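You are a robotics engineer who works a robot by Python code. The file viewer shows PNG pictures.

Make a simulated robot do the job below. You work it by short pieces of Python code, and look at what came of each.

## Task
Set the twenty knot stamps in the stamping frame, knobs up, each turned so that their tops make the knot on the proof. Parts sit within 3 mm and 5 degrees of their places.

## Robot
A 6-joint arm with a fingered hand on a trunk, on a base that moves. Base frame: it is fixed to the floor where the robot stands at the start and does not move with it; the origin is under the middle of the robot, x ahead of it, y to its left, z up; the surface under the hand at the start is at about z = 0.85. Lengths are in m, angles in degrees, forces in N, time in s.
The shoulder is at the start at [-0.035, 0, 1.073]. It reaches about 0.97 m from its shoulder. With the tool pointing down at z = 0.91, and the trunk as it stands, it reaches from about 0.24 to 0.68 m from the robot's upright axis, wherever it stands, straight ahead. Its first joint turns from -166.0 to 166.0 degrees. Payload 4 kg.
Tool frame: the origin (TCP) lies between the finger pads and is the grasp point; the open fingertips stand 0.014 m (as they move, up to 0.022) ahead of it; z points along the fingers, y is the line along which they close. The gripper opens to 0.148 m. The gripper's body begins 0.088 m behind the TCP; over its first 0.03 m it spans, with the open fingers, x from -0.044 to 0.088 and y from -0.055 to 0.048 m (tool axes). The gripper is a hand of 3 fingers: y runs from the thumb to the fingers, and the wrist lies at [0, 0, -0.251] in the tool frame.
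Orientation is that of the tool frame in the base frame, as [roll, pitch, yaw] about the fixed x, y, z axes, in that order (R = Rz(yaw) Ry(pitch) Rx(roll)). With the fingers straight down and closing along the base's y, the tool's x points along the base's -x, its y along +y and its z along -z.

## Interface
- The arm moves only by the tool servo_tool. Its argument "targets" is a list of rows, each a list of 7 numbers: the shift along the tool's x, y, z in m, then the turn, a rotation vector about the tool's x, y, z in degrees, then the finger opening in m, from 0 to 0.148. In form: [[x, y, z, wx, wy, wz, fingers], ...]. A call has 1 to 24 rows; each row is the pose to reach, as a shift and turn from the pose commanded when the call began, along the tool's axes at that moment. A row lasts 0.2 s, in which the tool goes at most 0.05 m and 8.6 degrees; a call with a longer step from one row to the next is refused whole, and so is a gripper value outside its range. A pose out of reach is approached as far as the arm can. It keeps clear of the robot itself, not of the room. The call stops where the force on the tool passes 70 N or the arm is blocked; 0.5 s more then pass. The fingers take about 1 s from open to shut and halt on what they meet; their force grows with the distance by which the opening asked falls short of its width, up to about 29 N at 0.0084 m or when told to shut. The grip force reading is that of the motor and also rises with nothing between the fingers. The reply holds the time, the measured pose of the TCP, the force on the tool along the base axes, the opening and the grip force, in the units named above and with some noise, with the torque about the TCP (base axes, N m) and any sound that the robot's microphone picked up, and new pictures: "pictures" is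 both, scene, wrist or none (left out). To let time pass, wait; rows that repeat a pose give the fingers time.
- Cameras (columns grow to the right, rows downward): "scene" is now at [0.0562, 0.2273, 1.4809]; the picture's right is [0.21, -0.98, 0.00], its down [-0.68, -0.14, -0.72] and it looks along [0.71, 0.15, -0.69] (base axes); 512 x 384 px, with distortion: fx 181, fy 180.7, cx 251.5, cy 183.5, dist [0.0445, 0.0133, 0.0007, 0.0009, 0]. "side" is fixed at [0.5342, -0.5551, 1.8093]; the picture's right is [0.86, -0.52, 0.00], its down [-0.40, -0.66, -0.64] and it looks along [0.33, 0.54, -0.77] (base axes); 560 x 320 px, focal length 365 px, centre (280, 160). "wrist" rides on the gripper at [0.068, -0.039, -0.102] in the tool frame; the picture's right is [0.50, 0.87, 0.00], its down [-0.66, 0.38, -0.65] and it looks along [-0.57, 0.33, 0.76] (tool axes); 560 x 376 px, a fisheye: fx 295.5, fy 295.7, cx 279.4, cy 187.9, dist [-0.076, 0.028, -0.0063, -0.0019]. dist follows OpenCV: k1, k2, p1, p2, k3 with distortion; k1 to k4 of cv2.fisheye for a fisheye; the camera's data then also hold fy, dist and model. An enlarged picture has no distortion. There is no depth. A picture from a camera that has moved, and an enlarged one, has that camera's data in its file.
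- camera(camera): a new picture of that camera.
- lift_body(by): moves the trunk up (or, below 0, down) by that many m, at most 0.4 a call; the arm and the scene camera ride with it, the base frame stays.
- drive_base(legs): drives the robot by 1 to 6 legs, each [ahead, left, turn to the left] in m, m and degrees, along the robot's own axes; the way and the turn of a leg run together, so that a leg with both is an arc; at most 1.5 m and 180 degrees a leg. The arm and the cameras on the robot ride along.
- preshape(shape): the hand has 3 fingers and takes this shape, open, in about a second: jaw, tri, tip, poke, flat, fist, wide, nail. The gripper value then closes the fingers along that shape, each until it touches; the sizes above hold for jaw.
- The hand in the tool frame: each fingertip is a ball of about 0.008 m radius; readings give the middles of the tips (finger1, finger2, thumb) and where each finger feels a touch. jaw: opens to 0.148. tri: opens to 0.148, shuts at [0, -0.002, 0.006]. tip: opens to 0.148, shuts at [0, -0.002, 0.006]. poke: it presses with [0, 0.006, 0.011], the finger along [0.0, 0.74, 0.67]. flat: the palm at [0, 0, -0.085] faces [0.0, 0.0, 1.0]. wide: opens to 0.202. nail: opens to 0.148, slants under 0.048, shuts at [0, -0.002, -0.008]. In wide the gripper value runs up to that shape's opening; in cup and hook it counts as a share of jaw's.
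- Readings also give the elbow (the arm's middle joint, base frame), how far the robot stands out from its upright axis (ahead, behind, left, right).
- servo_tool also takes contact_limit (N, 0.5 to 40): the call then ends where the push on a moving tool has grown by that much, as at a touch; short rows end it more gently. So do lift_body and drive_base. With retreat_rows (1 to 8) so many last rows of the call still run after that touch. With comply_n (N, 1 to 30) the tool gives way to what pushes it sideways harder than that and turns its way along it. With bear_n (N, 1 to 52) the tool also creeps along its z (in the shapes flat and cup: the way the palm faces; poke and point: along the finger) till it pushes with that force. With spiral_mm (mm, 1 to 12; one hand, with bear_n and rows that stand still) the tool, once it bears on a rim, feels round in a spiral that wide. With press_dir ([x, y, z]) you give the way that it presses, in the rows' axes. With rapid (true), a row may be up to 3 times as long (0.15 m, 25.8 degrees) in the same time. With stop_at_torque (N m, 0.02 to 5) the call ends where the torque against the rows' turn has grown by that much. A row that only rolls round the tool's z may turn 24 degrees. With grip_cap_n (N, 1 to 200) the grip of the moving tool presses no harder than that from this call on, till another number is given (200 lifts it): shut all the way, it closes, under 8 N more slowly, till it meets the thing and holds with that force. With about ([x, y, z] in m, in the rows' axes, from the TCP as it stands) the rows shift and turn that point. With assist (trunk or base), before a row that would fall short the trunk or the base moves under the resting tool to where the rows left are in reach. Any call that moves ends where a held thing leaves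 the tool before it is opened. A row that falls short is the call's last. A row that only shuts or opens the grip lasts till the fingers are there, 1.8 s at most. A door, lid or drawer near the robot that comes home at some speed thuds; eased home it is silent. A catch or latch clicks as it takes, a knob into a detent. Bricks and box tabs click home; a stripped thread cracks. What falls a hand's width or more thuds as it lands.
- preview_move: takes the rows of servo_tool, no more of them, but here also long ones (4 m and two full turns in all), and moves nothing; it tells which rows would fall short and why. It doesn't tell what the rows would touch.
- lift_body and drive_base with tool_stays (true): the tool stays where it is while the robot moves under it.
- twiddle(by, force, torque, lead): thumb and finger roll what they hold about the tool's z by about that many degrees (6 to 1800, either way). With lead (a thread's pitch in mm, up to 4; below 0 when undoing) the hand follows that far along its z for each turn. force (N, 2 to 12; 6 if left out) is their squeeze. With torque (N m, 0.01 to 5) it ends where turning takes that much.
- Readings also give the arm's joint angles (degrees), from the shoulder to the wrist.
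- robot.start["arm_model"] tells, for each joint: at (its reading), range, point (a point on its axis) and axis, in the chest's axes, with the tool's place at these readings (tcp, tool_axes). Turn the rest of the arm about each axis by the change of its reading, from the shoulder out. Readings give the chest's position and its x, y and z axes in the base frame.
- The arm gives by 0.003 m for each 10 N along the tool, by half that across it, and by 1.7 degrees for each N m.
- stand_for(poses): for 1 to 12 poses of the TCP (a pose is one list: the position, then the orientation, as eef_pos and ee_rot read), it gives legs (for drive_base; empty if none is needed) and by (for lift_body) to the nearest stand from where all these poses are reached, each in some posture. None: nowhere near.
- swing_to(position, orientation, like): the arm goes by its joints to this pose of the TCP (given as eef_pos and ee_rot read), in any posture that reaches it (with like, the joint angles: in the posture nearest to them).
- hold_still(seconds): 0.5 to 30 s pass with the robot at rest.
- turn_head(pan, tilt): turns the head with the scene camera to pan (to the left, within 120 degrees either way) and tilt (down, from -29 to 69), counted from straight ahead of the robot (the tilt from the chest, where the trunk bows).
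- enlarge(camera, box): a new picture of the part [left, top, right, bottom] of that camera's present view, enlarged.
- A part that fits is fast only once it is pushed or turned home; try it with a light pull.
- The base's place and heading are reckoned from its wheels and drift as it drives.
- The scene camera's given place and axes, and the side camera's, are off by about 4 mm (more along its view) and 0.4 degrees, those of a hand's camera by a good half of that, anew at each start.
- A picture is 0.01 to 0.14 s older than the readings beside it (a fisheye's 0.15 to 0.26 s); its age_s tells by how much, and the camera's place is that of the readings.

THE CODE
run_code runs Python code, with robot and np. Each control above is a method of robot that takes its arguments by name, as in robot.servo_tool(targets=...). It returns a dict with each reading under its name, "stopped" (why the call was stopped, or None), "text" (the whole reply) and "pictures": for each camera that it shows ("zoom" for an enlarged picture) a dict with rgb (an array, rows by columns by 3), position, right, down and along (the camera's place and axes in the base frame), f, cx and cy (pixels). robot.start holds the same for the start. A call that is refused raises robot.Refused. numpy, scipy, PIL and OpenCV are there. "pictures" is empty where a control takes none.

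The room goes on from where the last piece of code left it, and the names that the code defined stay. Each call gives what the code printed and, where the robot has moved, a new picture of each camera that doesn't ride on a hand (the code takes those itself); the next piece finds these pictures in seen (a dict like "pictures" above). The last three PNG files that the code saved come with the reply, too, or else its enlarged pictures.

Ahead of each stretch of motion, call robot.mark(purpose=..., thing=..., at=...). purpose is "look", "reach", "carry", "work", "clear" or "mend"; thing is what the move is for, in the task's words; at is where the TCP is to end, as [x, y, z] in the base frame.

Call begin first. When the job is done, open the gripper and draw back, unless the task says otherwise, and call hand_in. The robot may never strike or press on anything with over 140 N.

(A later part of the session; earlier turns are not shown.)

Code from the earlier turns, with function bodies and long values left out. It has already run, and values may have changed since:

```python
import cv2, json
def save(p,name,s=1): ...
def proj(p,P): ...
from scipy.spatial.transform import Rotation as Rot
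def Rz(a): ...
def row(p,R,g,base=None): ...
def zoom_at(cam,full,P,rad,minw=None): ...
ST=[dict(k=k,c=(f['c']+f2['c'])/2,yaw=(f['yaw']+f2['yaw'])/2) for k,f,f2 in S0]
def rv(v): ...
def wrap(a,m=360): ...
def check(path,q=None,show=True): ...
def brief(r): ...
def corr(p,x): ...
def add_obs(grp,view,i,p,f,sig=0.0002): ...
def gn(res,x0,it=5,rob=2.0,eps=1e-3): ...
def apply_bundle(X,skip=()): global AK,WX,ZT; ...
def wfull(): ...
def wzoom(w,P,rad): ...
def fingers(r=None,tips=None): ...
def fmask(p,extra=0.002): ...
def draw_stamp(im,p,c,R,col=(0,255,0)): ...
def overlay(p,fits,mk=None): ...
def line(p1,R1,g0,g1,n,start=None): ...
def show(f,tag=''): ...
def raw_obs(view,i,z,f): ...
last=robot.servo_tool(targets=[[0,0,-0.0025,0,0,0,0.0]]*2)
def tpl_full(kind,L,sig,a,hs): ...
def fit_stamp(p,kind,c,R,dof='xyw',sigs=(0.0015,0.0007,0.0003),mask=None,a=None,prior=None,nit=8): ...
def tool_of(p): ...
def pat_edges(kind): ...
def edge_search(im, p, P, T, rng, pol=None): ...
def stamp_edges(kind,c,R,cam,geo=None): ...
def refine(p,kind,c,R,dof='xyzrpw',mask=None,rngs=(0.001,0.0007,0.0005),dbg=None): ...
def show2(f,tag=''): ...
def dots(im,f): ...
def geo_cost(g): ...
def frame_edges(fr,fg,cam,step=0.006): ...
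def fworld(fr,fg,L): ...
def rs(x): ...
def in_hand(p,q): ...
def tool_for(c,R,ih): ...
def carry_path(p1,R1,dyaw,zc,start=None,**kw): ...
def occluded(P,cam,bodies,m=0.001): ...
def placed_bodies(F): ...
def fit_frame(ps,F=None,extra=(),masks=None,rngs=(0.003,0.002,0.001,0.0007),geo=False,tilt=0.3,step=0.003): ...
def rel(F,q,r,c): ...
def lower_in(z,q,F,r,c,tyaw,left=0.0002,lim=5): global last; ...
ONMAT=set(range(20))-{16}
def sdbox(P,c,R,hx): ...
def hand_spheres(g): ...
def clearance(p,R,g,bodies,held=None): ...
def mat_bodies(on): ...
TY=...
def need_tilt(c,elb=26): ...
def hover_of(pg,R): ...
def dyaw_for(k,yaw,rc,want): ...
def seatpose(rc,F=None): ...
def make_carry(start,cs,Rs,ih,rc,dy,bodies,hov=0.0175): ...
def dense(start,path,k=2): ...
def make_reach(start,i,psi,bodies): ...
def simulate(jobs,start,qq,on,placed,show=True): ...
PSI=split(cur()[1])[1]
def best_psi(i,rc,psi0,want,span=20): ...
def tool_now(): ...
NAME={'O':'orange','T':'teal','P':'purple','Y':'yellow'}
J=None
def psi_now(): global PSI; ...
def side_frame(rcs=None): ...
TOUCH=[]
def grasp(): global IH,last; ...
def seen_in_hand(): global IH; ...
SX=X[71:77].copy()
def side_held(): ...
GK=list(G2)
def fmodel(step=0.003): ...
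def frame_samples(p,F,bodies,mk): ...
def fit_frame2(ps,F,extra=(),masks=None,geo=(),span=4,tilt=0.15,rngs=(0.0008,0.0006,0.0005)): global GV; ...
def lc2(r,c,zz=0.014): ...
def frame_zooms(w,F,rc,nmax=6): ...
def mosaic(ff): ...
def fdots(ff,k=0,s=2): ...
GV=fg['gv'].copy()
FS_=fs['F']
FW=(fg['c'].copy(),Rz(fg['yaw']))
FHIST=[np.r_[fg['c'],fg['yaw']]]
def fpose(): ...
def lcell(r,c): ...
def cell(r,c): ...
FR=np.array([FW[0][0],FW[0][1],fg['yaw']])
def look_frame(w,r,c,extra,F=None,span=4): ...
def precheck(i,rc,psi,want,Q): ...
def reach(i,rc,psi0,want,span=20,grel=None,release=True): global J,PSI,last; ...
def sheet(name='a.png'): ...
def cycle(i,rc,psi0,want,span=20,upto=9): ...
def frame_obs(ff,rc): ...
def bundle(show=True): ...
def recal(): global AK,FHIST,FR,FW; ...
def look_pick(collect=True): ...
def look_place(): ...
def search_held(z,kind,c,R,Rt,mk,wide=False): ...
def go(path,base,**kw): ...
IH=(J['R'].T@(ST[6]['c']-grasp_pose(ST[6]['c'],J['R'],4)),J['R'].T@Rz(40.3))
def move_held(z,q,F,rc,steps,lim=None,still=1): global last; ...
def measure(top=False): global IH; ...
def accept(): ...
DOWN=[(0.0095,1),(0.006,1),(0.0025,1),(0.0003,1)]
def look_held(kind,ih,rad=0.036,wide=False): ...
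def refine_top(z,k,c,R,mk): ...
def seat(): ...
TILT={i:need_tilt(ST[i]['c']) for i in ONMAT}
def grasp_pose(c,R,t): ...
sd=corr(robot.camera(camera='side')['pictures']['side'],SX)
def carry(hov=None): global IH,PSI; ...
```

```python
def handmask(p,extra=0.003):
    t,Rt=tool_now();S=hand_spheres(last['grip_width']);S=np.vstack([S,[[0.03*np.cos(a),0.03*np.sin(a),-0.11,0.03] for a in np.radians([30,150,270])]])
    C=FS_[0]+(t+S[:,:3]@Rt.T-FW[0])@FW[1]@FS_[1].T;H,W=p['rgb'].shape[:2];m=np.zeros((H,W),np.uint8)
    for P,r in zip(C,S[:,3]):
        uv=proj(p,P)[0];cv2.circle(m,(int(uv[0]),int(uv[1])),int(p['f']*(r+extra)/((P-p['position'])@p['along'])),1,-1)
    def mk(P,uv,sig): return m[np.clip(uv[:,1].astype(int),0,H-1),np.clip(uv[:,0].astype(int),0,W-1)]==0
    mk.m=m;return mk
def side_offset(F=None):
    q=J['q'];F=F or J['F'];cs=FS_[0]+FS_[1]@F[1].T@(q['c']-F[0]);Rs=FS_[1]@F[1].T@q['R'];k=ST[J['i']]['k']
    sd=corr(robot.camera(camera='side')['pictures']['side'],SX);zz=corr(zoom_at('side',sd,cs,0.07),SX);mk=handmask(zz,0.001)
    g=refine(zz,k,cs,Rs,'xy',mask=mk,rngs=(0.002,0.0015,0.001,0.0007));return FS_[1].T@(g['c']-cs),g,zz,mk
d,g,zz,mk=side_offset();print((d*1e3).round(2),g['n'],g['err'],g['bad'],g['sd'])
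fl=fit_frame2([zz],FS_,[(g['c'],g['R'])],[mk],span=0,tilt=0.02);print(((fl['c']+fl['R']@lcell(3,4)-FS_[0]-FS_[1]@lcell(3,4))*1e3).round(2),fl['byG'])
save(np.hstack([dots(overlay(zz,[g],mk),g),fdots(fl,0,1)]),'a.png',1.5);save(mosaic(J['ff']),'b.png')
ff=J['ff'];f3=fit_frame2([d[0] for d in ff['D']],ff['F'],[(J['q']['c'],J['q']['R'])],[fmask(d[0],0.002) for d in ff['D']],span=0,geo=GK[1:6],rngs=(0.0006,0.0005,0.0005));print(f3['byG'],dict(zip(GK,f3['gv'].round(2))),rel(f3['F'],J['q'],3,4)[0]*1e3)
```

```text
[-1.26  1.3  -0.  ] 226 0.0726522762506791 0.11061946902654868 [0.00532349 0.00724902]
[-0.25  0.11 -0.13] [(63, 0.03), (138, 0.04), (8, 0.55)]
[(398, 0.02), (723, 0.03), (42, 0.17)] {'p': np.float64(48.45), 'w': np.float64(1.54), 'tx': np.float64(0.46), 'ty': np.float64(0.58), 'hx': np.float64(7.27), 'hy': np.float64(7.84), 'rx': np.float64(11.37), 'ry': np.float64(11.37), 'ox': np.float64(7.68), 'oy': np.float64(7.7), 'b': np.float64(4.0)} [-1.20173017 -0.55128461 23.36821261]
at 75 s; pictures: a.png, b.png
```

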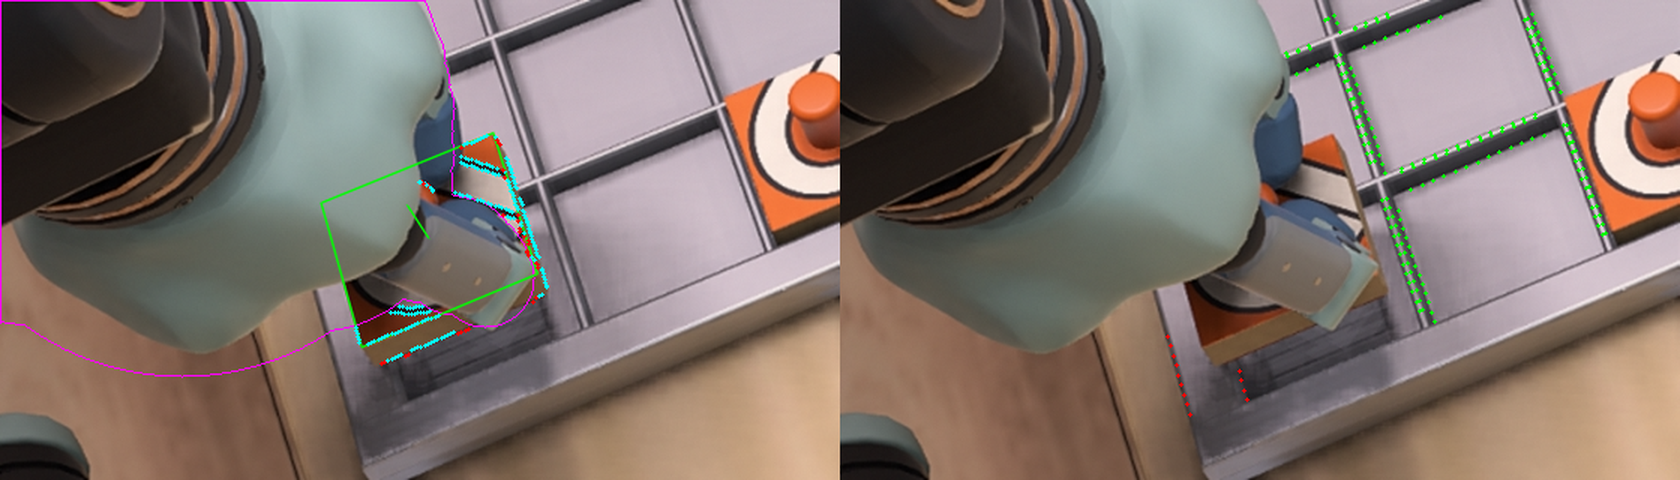

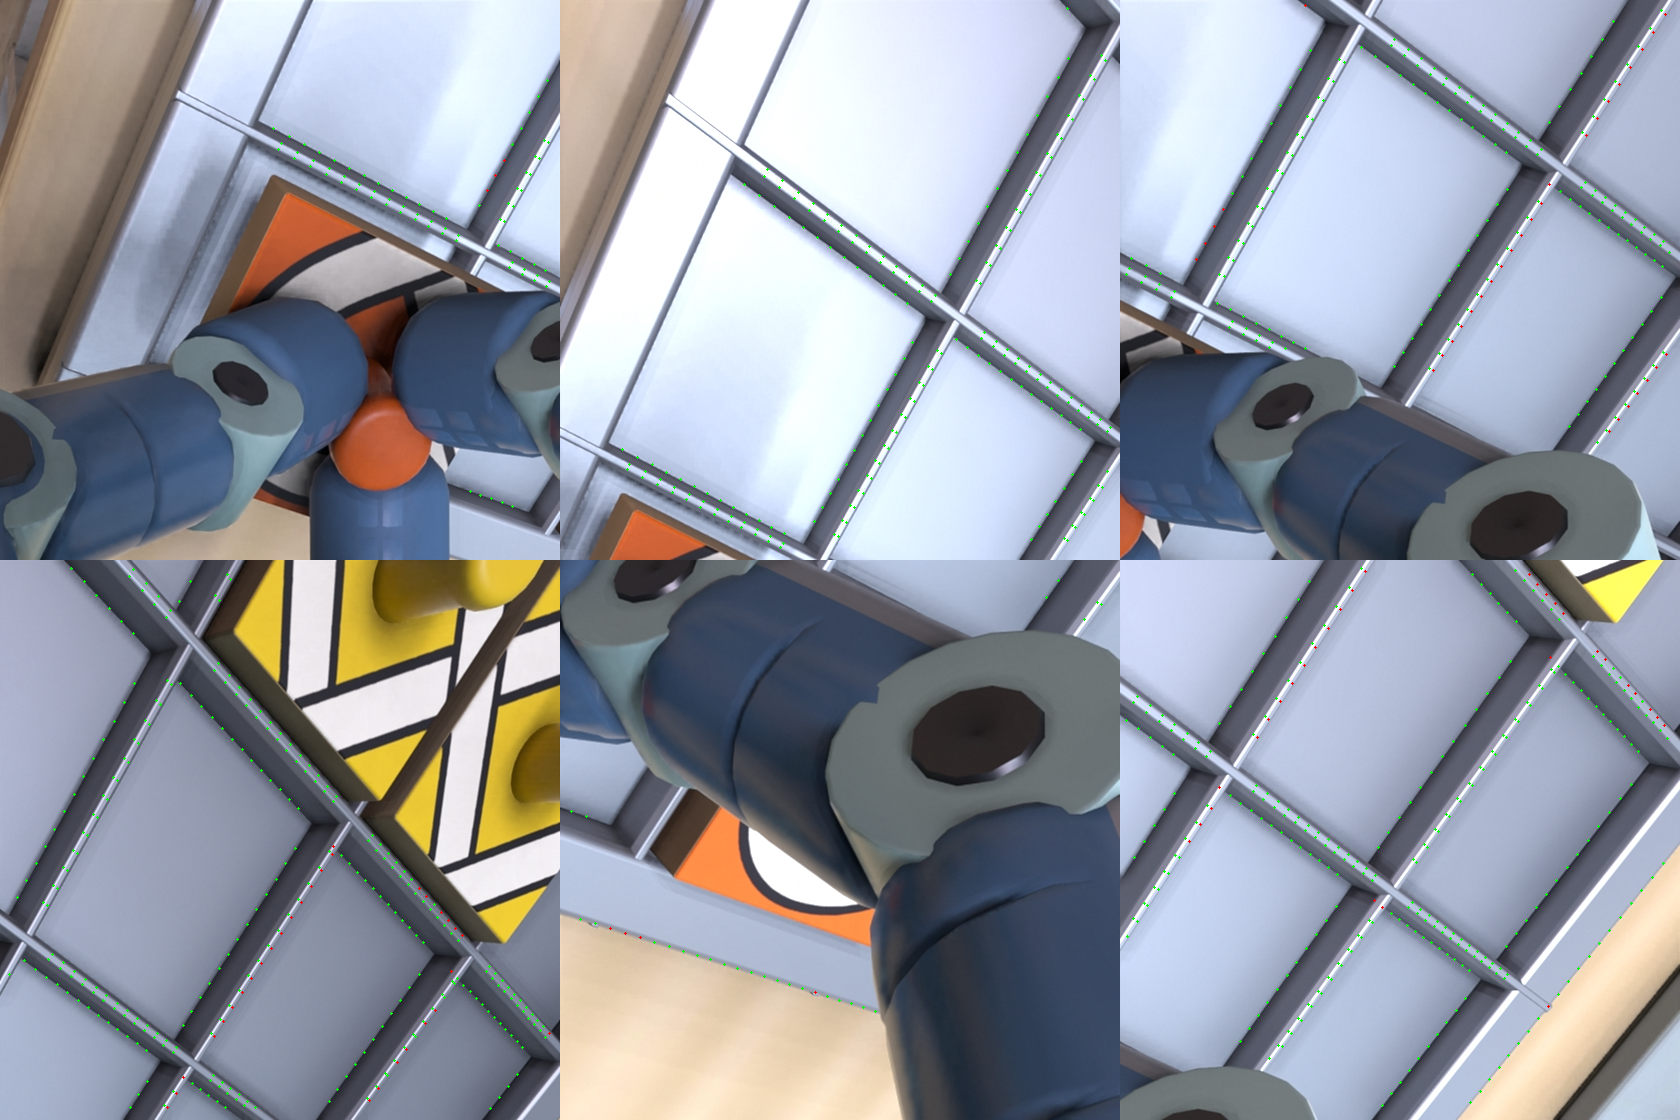

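```python
def fuse():
    q=J['q'];F=J['F'];rc=J['rc']
    try: d,g,zz,mk=side_offset()
    except Exception as e: print('  side: none');return
    if not(g['n']>70 and g['bad']<0.25 and g['err']<0.12 and g['sd'].max()<0.03 and np.linalg.norm(d)<0.003): print('  side: not used',g['n'],round(g['bad'],2),(d*1e3).round(1));return
    d=d-np.array([-0.0001,0.0001,0]);u=F[1].T@(q['c']-J['z']['position']);u/=np.linalg.norm(u);v=FS_[1].T@(g['c']-zz['position']);v/=np.linalg.norm(v)
    Ww=(np.eye(3)-np.outer(u,u))/0.3**2+np.outer(u,u)/1.3**2;Ws=(np.eye(3)-np.outer(v,v))/0.35**2;D=np.linalg.solve(Ww+Ws,Ws@d);q['c']=q['c']+F[1]@D
    J['rel']=rel(F,dict(c=q['c'],R=q['R']@Rz(-TY[rc])),*rc);print('  side',(d[:2]*1e3).round(1),g['n'],'fused shift',(D*1e3).round(1),'offset',(J['rel'][0]*1e3).round(1))
def seat():
    fuse();d,a=J['rel'];rc=J['rc']
    if np.hypot(*d[:2])>0.0022 or np.linalg.norm(a)>2.5:
        move_held(J['z'],J['q'],J['F'],rc,[(d[2]-0.002,0.7),(0.013,1),(0.011,1)],still=3)
        if not measure(): return False
        fuse();d,a=J['rel'];steps=[(d[2]-0.0005,0.9)]+DOWN
    else: steps=[(max(d[2]-0.003,0.012),0.8),(0.012,1)]+DOWN
    move_held(J['z'],J['q'],J['F'],rc,steps,lim=6);measure(True);return accept()
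GV[GK.index('hx')]=7.4;GV[GK.index('hy')]=7.75
print(seat());sheet()
```

```text
side [-1.2  1.2] 226 fused shift [-0.8  0.4  1.3] offset [-1.8 -0.2 24.6]
{'t': 76.5, 'eef_pos': [0.4604, 0.0551, 0.891], 'ee_rot': [169.9, -15.3, 88.6], 'contact_force': [0.6, -0.2, 0.4], 'grip_width': 0.0089, 'gripper_force': 9.9, 'joint angles': [46.0, 30.7, 0.0, 133.5, 53.7, 26.3, -94.4], 'stopped': None} ['touch: [[0.0048, 0.0029, 0.0047], [-0.0067, 0.0029, 0.0052], [-0.0014, -0.0066, 0.0044]]']
  measured offset [ 0.9 -0.1 -0. ] turn [ 0.1  0.7 -0.2] in hand [-6.3 -2.  18.8] fit 0.08 212 0.03 1129 0.72
True
at 76 s; pictures: scene, side, a.png
```

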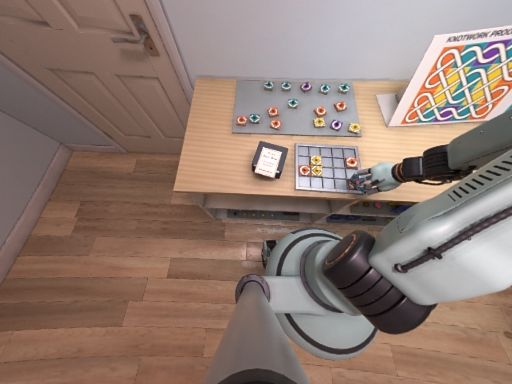

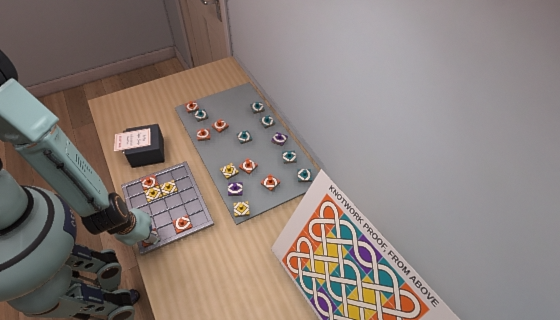

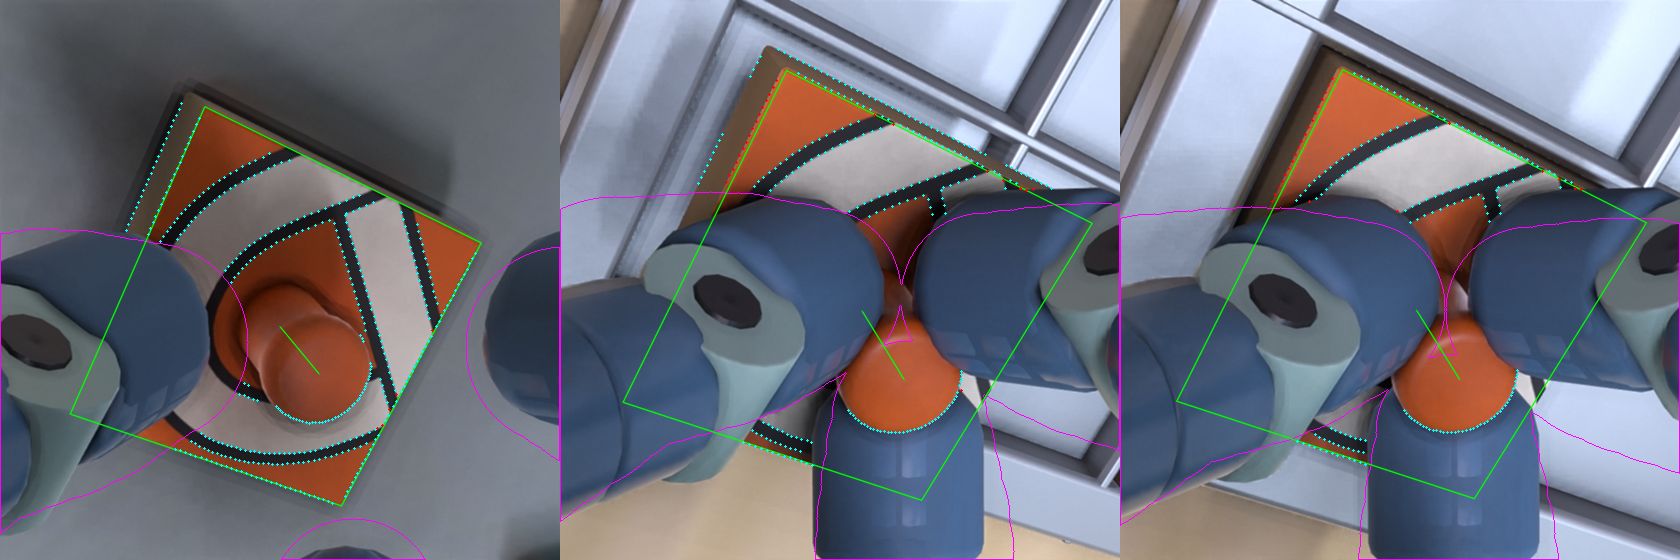

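```python
GREL=0.024
print(cycle(3,(3,2),-154,144,span=6));save(J['side'],'b.png',1.6)
```

```text
JOB 3 (3, 2) psi -154 clear pick/place/path 23.6 17.7 19 ik True True 17 [  23.   33.  125.   13.   39. -113.]
pick fit: d [-1.9  2.   0.5] dyaw -0.3 err 5 0.01 0.044 0.01 552
side check [((3, 4), [-0.1, 0.2], -0.3, 0.01)]
{'t': 83.6, 'eef_pos': [0.9737, 0.1935, 0.8911], 'ee_rot': [169.1, -18.0, 27.6], 'contact_force': [-0.6, -0.7, 1.0], 'grip_width': 0.0153, 'gripper_force': 10.5, 'joint angles': [3.9, 74.3, 0.0, 30.9, 0.1, 49.6, 60.3], 'stopped': None} ['touch: [[0.0067, 0.0042, 0.0041], [-0.0067, 0.0026, 0.0062], [-0.0002, -0.0042, 0.0016]]']
[[0.0125, 0.0042, 0.0058], [-0.0122, 0.0042, 0.0054], [-0.0004, -0.0099, 0.0026]]
held [0.9773 0.1871 0.8717] yaw 27.56 lean [-0.1 -0.6] err 0.018 bad 0.02 250 sd [0.01 0.02 0.04 0.03 0.04 0.03]
  in hand [-4.8  3.3 20.5]
carry dy 148 clear 16 ik True 29 q6 -117.0 60.0 step 14.0
{'t': 90.4, 'eef_pos': [0.4706, 0.1438, 0.9148], 'ee_rot': [168.6, -17.6, 176.1], 'contact_force': [0.3, -0.5, 0.0], 'grip_width': 0.0147, 'gripper_force': 9.8, 'joint angles': [23.2, 30.1, 0.0, 124.9, 10.0, 42.0, -116.3], 'stopped': None} ['touch: [[0.0055, 0.0038, 0.0041], [-0.0064, 0.004, 0.0047], [0.0, -0.0032, 0.0022]]']
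held [0.469  0.1451 0.8956] yaw 176.99 lean [4.9 7.5] err 0.039 bad 0.02 261 sd [0.01 0.02 0.05 0.08 0.04 0.03]
  in hand [-4.3 -0.6 17.1]
frame d [ 1.1 -0.4 -1.5] yaw -3.98 err 0.091 0.05 [(111, 0.09), (321, 0.12), (65, 0.04)] 2nd 0.74 
  offset [-0.4 -4.6 26. ] turn [  -7.4  -12.5 -178.1]
HALT at stage 3
False
at 90 s; pictures: scene, side, a.png, b.png
```

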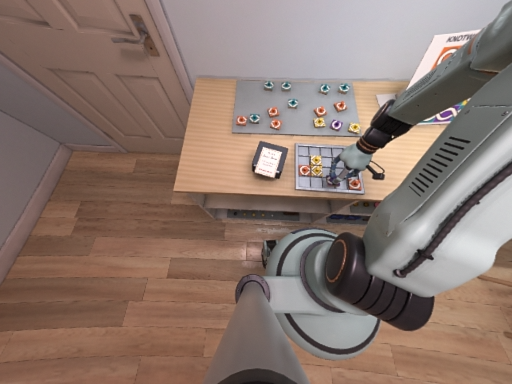

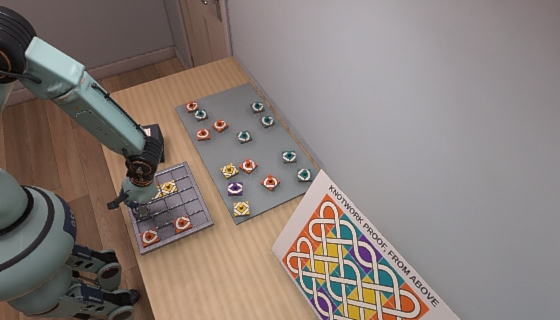

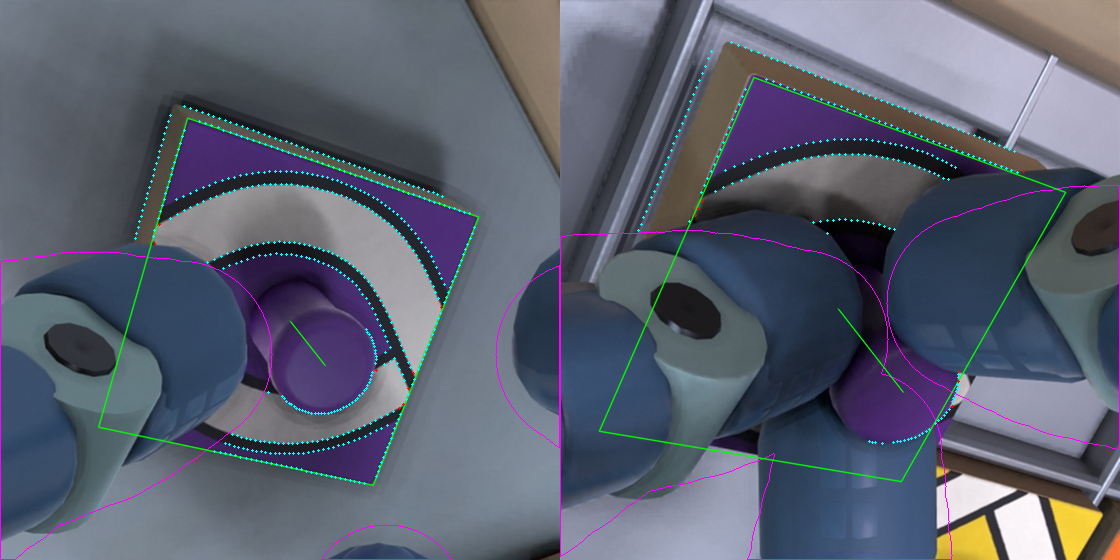

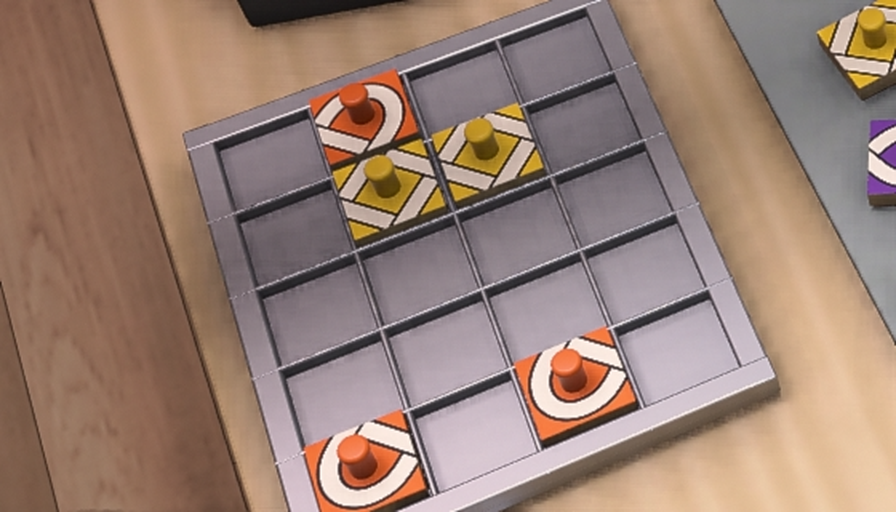

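```python
def fix_sym():
    m={'O':360,'T':360,'P':180,'Y':90}[ST[J['i']]['k']];rc=J['rc'];TY[rc]=TY[rc]+m*round(wrap(J['q']['yaw']-FR[2]-TY[rc])/m)
_sih=seen_in_hand
def look_place():
    global FW,FR
    rc=J['rc'];ok=seen_in_hand();fix_sym();q=J['q'];ff=look_frame(J['w'],*rc,[(q['c'],q['R'])]);J['ff']=ff;J['F']=ff['F']
    d,a=rel(ff['F'],dict(c=q['c'],R=q['R']@Rz(-TY[rc])),*rc);J['rel']=(d,a)
    print('frame d',((ff['c']-FW[0])*1e3).round(1),'yaw',round(ff['yaw'],2),'err',round(ff['err'],3),round(ff['bad'],2),ff['byG'],'2nd',round(ff['second'],2),'\n  offset',(d*1e3).round(1),'turn',a.round(1))
    good=ok and ff['bad']<0.18 and ff['err']<0.12 and ff['n']>120 and np.hypot(*d[:2])<0.008 and d[2]>0.011 and np.linalg.norm(a)<8
    if good: FHIST.append(np.r_[ff['c'],ff['yaw']]);m=np.mean(FHIST,0);FW=(m[:3],Rz(m[3]));FR=np.array([m[0],m[1],m[3]]);frame_obs(ff,rc)
    return good
print(TOUCH[-2][1:],TOUCH[-1][1:])
fix_sym();print(TY[J['rc']]);measure();fuse();d,a=J['rel']
sd=corr(robot.camera(camera='scene')['pictures']['scene'],np.zeros(6));save(zoom_at('scene',sd,J['q']['c'],0.06),'b.png',1.6)
move_held(J['z'],J['q'],J['F'],J['rc'],[(d[2]-0.002,0.4),(0.018,0.8),(0.013,1),(0.0115,1)],still=3);measure();fuse();sheet()
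```

```text
(array([[ 0.0067,  0.0042,  0.0041],
       [-0.0067,  0.0026,  0.0062],
       [-0.0002, -0.0042,  0.0016]]), (array([-0.0048125 ,  0.00326326,  0.02050717]), array([[ 0.95266162,  0.00503625,  0.30399091],
       [-0.05447251, -0.98085638,  0.18695858],
       [ 0.29911299, -0.19466741, -0.93414989]])), array([[ 0.0125,  0.0042,  0.0058],
       [-0.0122,  0.0042,  0.0054],
       [-0.0004, -0.0099,  0.0026]])) (array([[ 0.0055,  0.0038,  0.0041],
       [-0.0064,  0.004 ,  0.0047],
       [ 0.    , -0.0032,  0.0022]]), (array([-0.00427811, -0.00055173,  0.01713263]), array([[ 0.97369017,  0.0182069 ,  0.22714745],
       [-0.05786905, -0.9443689 ,  0.32375692],
       [ 0.2204056 , -0.32838374, -0.9184691 ]])), array([[ 0.0119,  0.005 ,  0.0049],
       [-0.0119,  0.0049,  0.0047],
       [-0.0001, -0.0095,  0.0028]]))
-180
  measured offset [-0.4 -4.6 26. ] turn [-7.8  4.8  1.3] in hand [-4.3 -0.5 17.2] fit 0.02 261 0.06 497 0.74
  side [ 0.1 -0.8] 141 fused shift [ 0.1  0.  -0.5] offset [-0.3 -4.5 25.5]
{'t': 91.9, 'eef_pos': [0.4693, 0.1454, 0.8994], 'ee_rot': [160.6, -12.9, 176.9], 'contact_force': [0.2, 0.3, 0.3], 'grip_width': 0.0144, 'gripper_force': 9.5, 'joint angles': [28.4, 32.1, 0.0, 126.3, 22.3, 40.1, -133.1], 'stopped': None} ['touch: [[0.0053, 0.0037, 0.0034], [-0.0072, 0.0042, 0.0043], [0.0003, -0.0031, 0.0035]]']
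  measured offset [ 0.5  0.8 11.4] turn [ 0.8 -0.7  0.4] in hand [-4.5 -0.4 17.8] fit 0.04 269 0.05 503 0.87
  side: not used 54 0.17 [-0.3  0.1 -0. ]
at 92 s; pictures: scene, side, b.png, a.png
```

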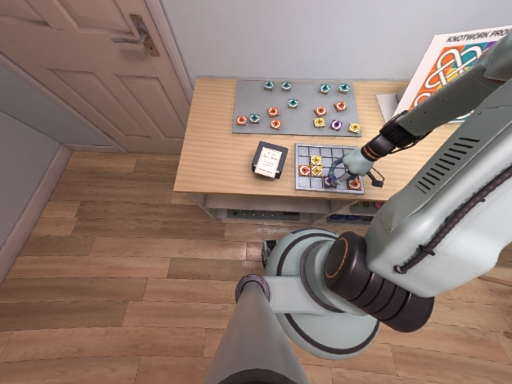

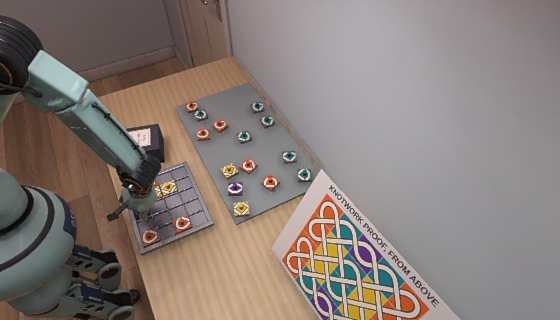

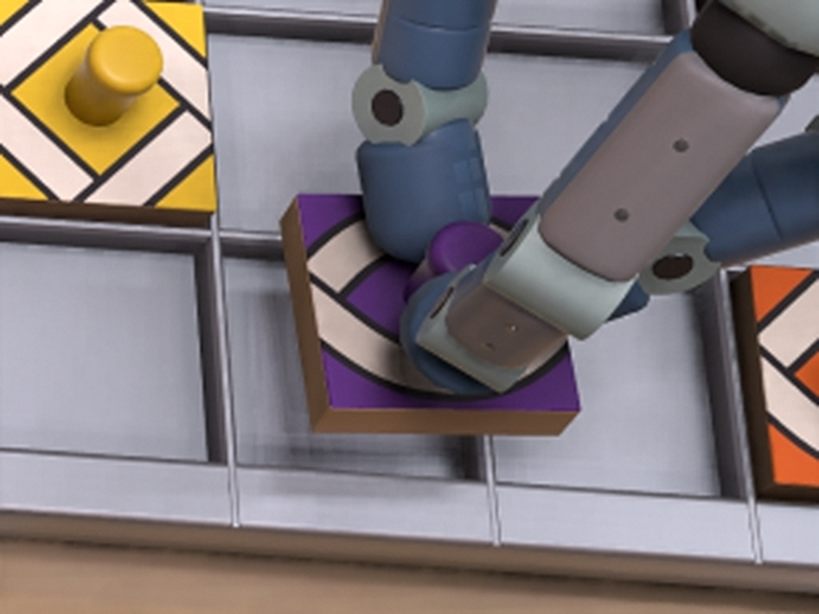

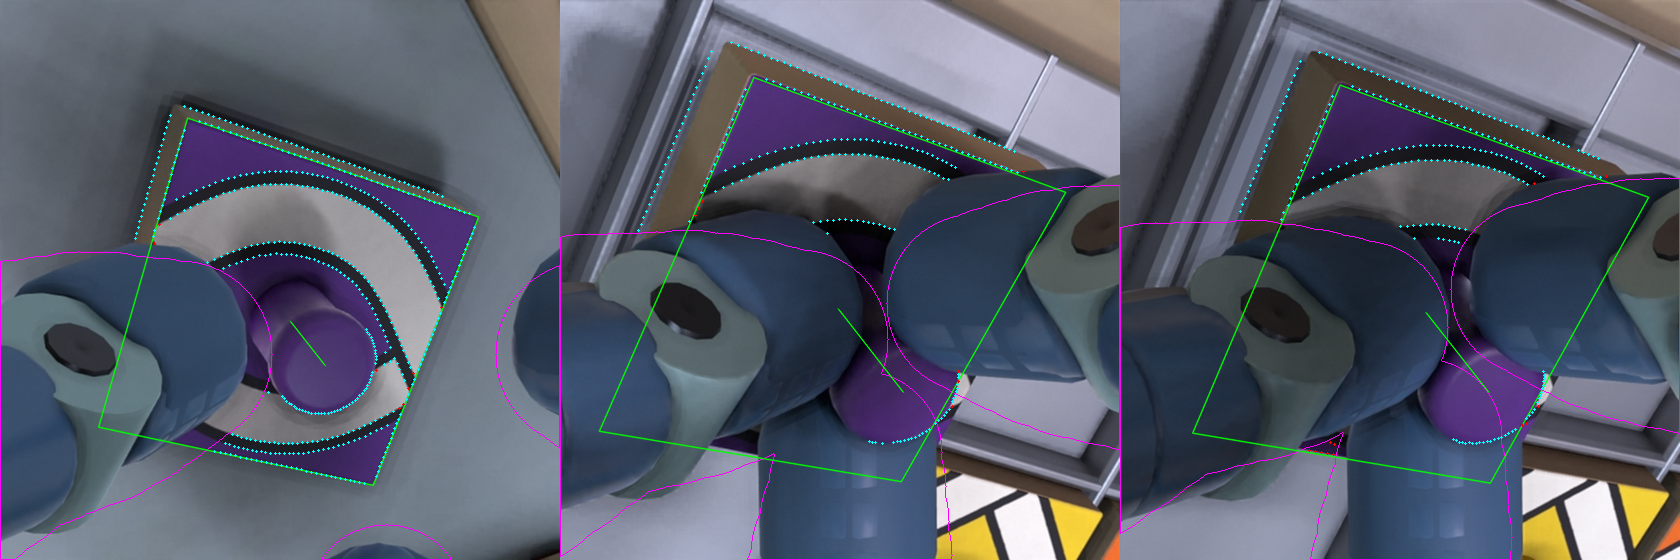

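```python
d,a=J['rel'];move_held(J['z'],J['q'],J['F'],J['rc'],[(d[2]-0.0005,0.9)]+DOWN,lim=6);measure(True);ok=accept();print(ok)
def grasp():
    global last,IH
    assert J['ok'];i=J['i'];z,q=J['z'],J['q'];t,Rt=tool_of(z['raw']);R=J['R'];pg=grasp_pose(q['c'],R,TILT[i][0]);ph=hover_of(pg,R)
    lat=t-ph;lat=lat-(lat@(ph-pg))*(ph-pg)/0.027**2;M=Rot.from_matrix(Rt@R.T).as_rotvec(degrees=True)
    path=[(pg+(t-lat-pg)*a+lat*b,rv(M*b)@R,g) for a,b,g in ((0.72,0.2,0.036),(0.33,0,0.032),(0.08,0,0.028),(0,0,0.023),(0,0,0.018),(0,0,0.0),(0,0,0.0),(0,0,0.0))]
    last=robot.servo_tool(targets=[row(p,Rr,g,(t,Rt)) for p,Rr,g in path],grip_cap_n=7.5);brief(last);print(last['fingertips'])
    IH=(R.T@(q['c']-pg),R.T@q['R']);return seen_in_hand() and last['gripper_force']>3
if ok: print(cycle(18,(0,2),-70,-66,span=30));save(J['side'],'b.png',1.6)
```

```text
{'t': 93.4, 'eef_pos': [0.4695, 0.1468, 0.8894], 'ee_rot': [161.2, -13.4, 176.4], 'contact_force': [0.4, 1.1, 1.4], 'grip_width': 0.0154, 'gripper_force': 10.2, 'joint angles': [28.1, 33.9, 0.0, 126.0, 22.4, 38.6, -132.6], 'stopped': None} ['touch: [[0.006, 0.0041, 0.0038], [-0.0072, 0.0044, 0.0049], [-0.0009, -0.0023, 0.0032]]']
  measured offset [-0.1  0.2  0.3] turn [ 1.  -0.4  0.2] in hand [-4.5 -0.3 17.5] fit 0.06 191 0.04 556 0.68
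True
JOB 18 (0, 2) psi -70 clear pick/place/path 17.3 11.4 19 ik True True 12 [ 14.  35. 114.   2.  27.  31.]
pick fit: d [-0.8  3.4  1.3] dyaw -0.1 err 8 0.01 0.046 0.04 552
side check [((3, 2), [-0.6, -0.2], 0.2, 0.0)]
{'t': 99.9, 'eef_pos': [0.746, 0.0797, 0.8903], 'ee_rot': [179.6, 0.0, 109.7], 'contact_force': [0.2, -0.4, -0.6], 'grip_width': 0.0178, 'gripper_force': 7.8, 'joint angles': [16.3, 49.9, 0.0, 80.8, 1.9, 44.9, -37.2], 'stopped': None} ['touch: [[0.0052, 0.0019, 0.0015], [-0.0053, 0.0018, 0.0023], [-0.0003, -0.0078, 0.003]]']
[[0.0092, 0.0044, 0.0028], [-0.0099, 0.0065, 0.0034], [0.0003, -0.0133, 0.0032]]
held [0.7466 0.0791 0.8733] yaw 63.51 lean [-2.1 -1.7] err 0.052 bad 0.02 263 sd [0.01 0.02 0.04 0.04 0.05 0.03]
  in hand [-0.8 -1.4 16.2]
carry dy -68 clear 32 ik True 16 q6 -37.0 32.0 step 8.0
{'t': 103.6, 'eef_pos': [0.615, 0.139, 0.9073], 'ee_rot': [-177.8, 1.2, 42.7], 'contact_force': [0.0, 1.2, -0.4], 'grip_width': 0.016, 'gripper_force': 7.4, 'joint angles': [13.8, 33.9, 0.0, 111.9, 2.2, 32.6, 31.9], 'stopped': None} ['touch: [[0.0047, 0.0005, 0.0031], [-0.0051, 0.0019, 0.0032], [0.0005, -0.0084, 0.0034]]']
held [0.6114 0.1403 0.889 ] yaw -4.27 lean [1.5 0.4] err 0.071 bad 0.03 244 sd [0.02 0.02 0.04 0.04 0.06 0.04]
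  in hand [-1.3 -1.7 17. ]
frame d [-1.4  0.1 -2. ] yaw -4.16 err 0.035 0.01 [(197, 0.03), (406, 0.04), (50, 0.14)] 2nd 0.73 
  offset [-1.1  0.1 19.4] turn [-0.4  1.5 -0.1]
  side [0.6 1. ] 187 fused shift [0.3 0.4 0.7] offset [-0.7  0.6 20.1]
{'t': 105.2, 'eef_pos': [0.6153, 0.1382, 0.8872], 'ee_rot': [-178.6, -0.4, 42.3], 'contact_force': [0.3, 0.4, 1.9], 'grip_width': 0.0159, 'gripper_force': 7.4, 'joint angles': [14.5, 36.0, 0.0, 113.0, 4.6, 28.0, 29.4], 'stopped': None} ['touch: [[0.0046, 0.0003, 0.0038], [-0.0046, 0.0025, 0.0035], [0.0, -0.0089, 0.0037]]']
  measured offset [ 0.3 -1.2  0.1] turn [ 1.8 -0.3  0.1] in hand [-0.8 -2.  16.8] fit 0.07 203 0.01 736 0.63
True
at 105 s; pictures: scene, side, a.png, b.png
```

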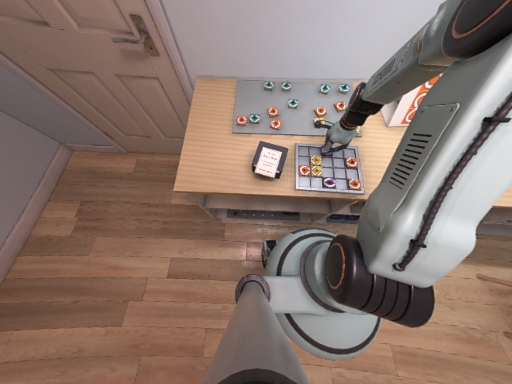

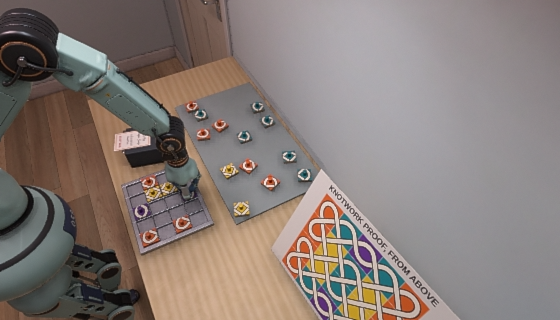

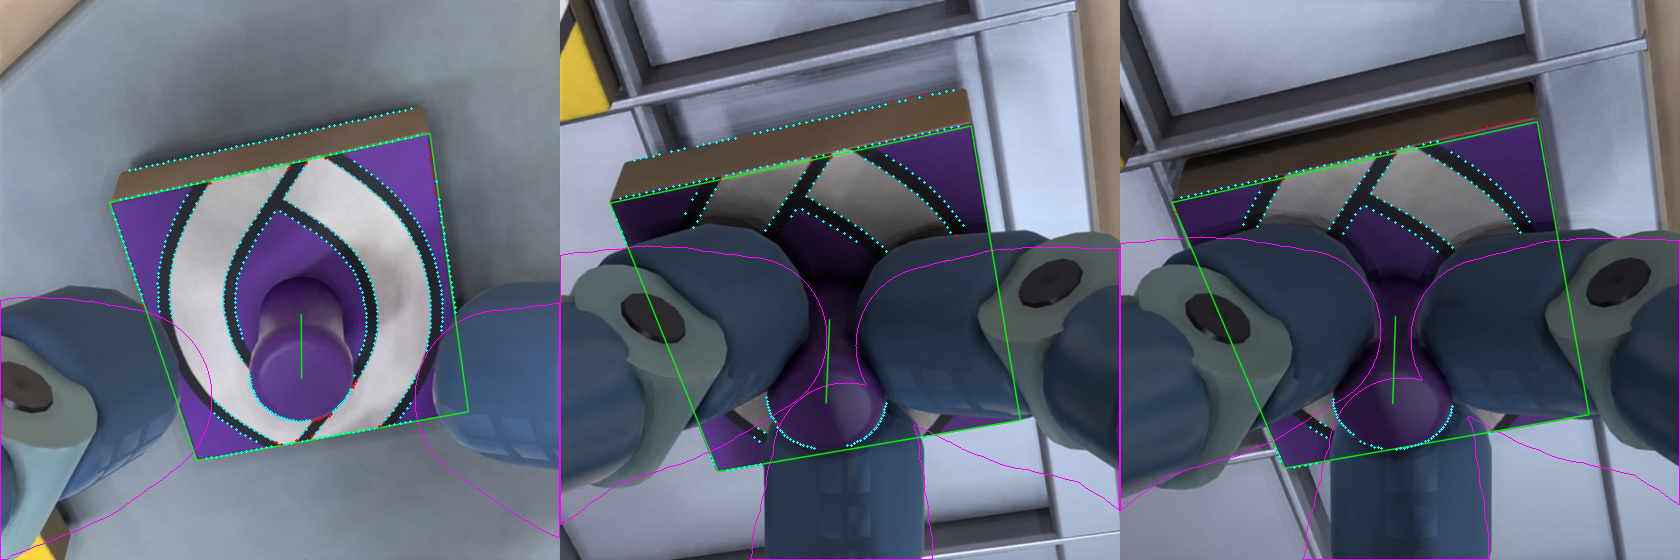

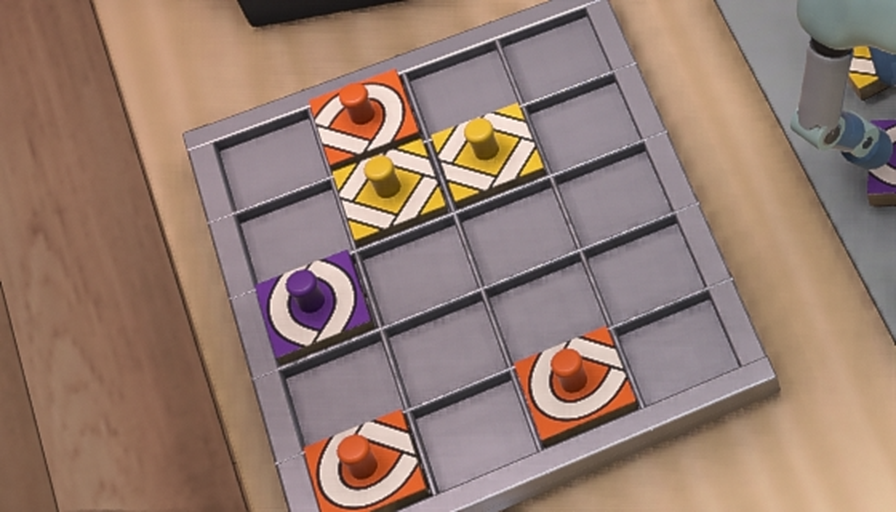

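```python
print(cycle(4,(2,2),-160,110,span=6));save(J['side'],'b.png',1.6)
```

```text
JOB 4 (2, 2) psi -154 clear pick/place/path 30.8 7.2 18 ik True True 12 [  28.   34.  123.   32.   37. -103.]
pick fit: d [-1.9  1.9  1. ] dyaw -0.2 err 6 0.0 0.052 0.04 513
side check [((0, 2), [0.3, -0.7], 0.1, 0.0)]
{'t': 111.8, 'eef_pos': [0.9611, 0.1049, 0.8918], 'ee_rot': [167.1, -16.6, 27.5], 'contact_force': [-0.1, 0.2, -0.3], 'grip_width': 0.0199, 'gripper_force': 7.6, 'joint angles': [10.2, 73.7, 0.0, 32.3, 0.4, 48.9, 54.3], 'stopped': None} ['touch: [[0.0055, 0.0033, 0.0013], [-0.0056, 0.0032, 0.0026], [0.0001, -0.0071, 0.0031]]']
[[0.011, 0.0063, 0.0026], [-0.0108, 0.0065, 0.0033], [-0.0005, -0.0131, 0.0038]]
held [0.961  0.1051 0.8721] yaw 65.39 lean [-0.2  0.5] err 0.039 bad 0.0 312 sd [0.01 0.02 0.03 0.05 0.05 0.04]
  in hand [-5.1 -3.  18.5]
carry dy 110 clear 16 ik True 22 q6 -102.0 54.0 step 15.0
{'t': 116.7, 'eef_pos': [0.5188, 0.1447, 0.9128], 'ee_rot': [167.9, -16.9, 138.2], 'contact_force': [0.0, -0.4, -0.3], 'grip_width': 0.0186, 'gripper_force': 7.3, 'joint angles': [27.5, 30.8, 0.0, 123.3, 29.0, 39.3, -99.2], 'stopped': None} ['touch: [[0.0062, 0.0036, 0.0032], [-0.0049, 0.0045, 0.0017], [-0.0001, -0.0071, 0.0031]]']
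held [0.5172 0.1464 0.8952] yaw 176.0 lean [-2.5 -1.3] err 0.045 bad 0.05 294 sd [0.02 0.01 0.03 0.06 0.04 0.04]
  in hand [-5.4 -2.  18.6]
frame d [-1.1  0.3  1.5] yaw -4.02 err 0.047 0.03 [(196, 0.02), (446, 0.05), (39, 0.08)] 2nd 0.74 
  offset [ 1.4 -0.7 22.6] turn [ 1.4 -2.4  0.1]
  side [-0.6  0.8] 85 fused shift [-0.5 -0.1  0.9] offset [ 0.9 -0.8 23.5]
{'t': 118.1, 'eef_pos': [0.5172, 0.1459, 0.903], 'ee_rot': [170.4, -17.5, 137.3], 'contact_force': [-0.3, 1.1, 0.3], 'grip_width': 0.02, 'gripper_force': 7.6, 'joint angles': [26.0, 32.6, 0.0, 122.2, 26.2, 38.6, -95.0], 'stopped': None} ['touch: [[0.006, 0.0038, 0.0023], [-0.005, 0.0046, 0.002], [0.0005, -0.0058, 0.0024]]']
  measured offset [ 1.1 -0.2 11.5] turn [-0.9  0.7 -0.1] in hand [-5.2 -2.2 18.2] fit 0.1 307 0.04 707 0.66
  side: not used 86 0.17 [-0.7  0.5 -0. ]
{'t': 119.5, 'eef_pos': [0.5168, 0.1448, 0.8891], 'ee_rot': [169.4, -17.6, 137.7], 'contact_force': [0.6, 0.0, -0.7], 'grip_width': 0.0184, 'gripper_force': 7.2, 'joint angles': [26.7, 34.3, 0.0, 122.3, 28.4, 37.5, -98.1], 'stopped': None} ['touch: [[0.0061, 0.0038, 0.0027], [-0.0061, 0.004, 0.0032], [-0.0008, -0.0059, 0.003]]']
  measured offset [-0.2 -0.4  1. ] turn [ 0.1 -0.5 -0.3] in hand [-5.4 -1.9 18.1] fit 0.0 261 0.06 708 0.65
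True
at 120 s; pictures: scene, side, a.png, b.png
```

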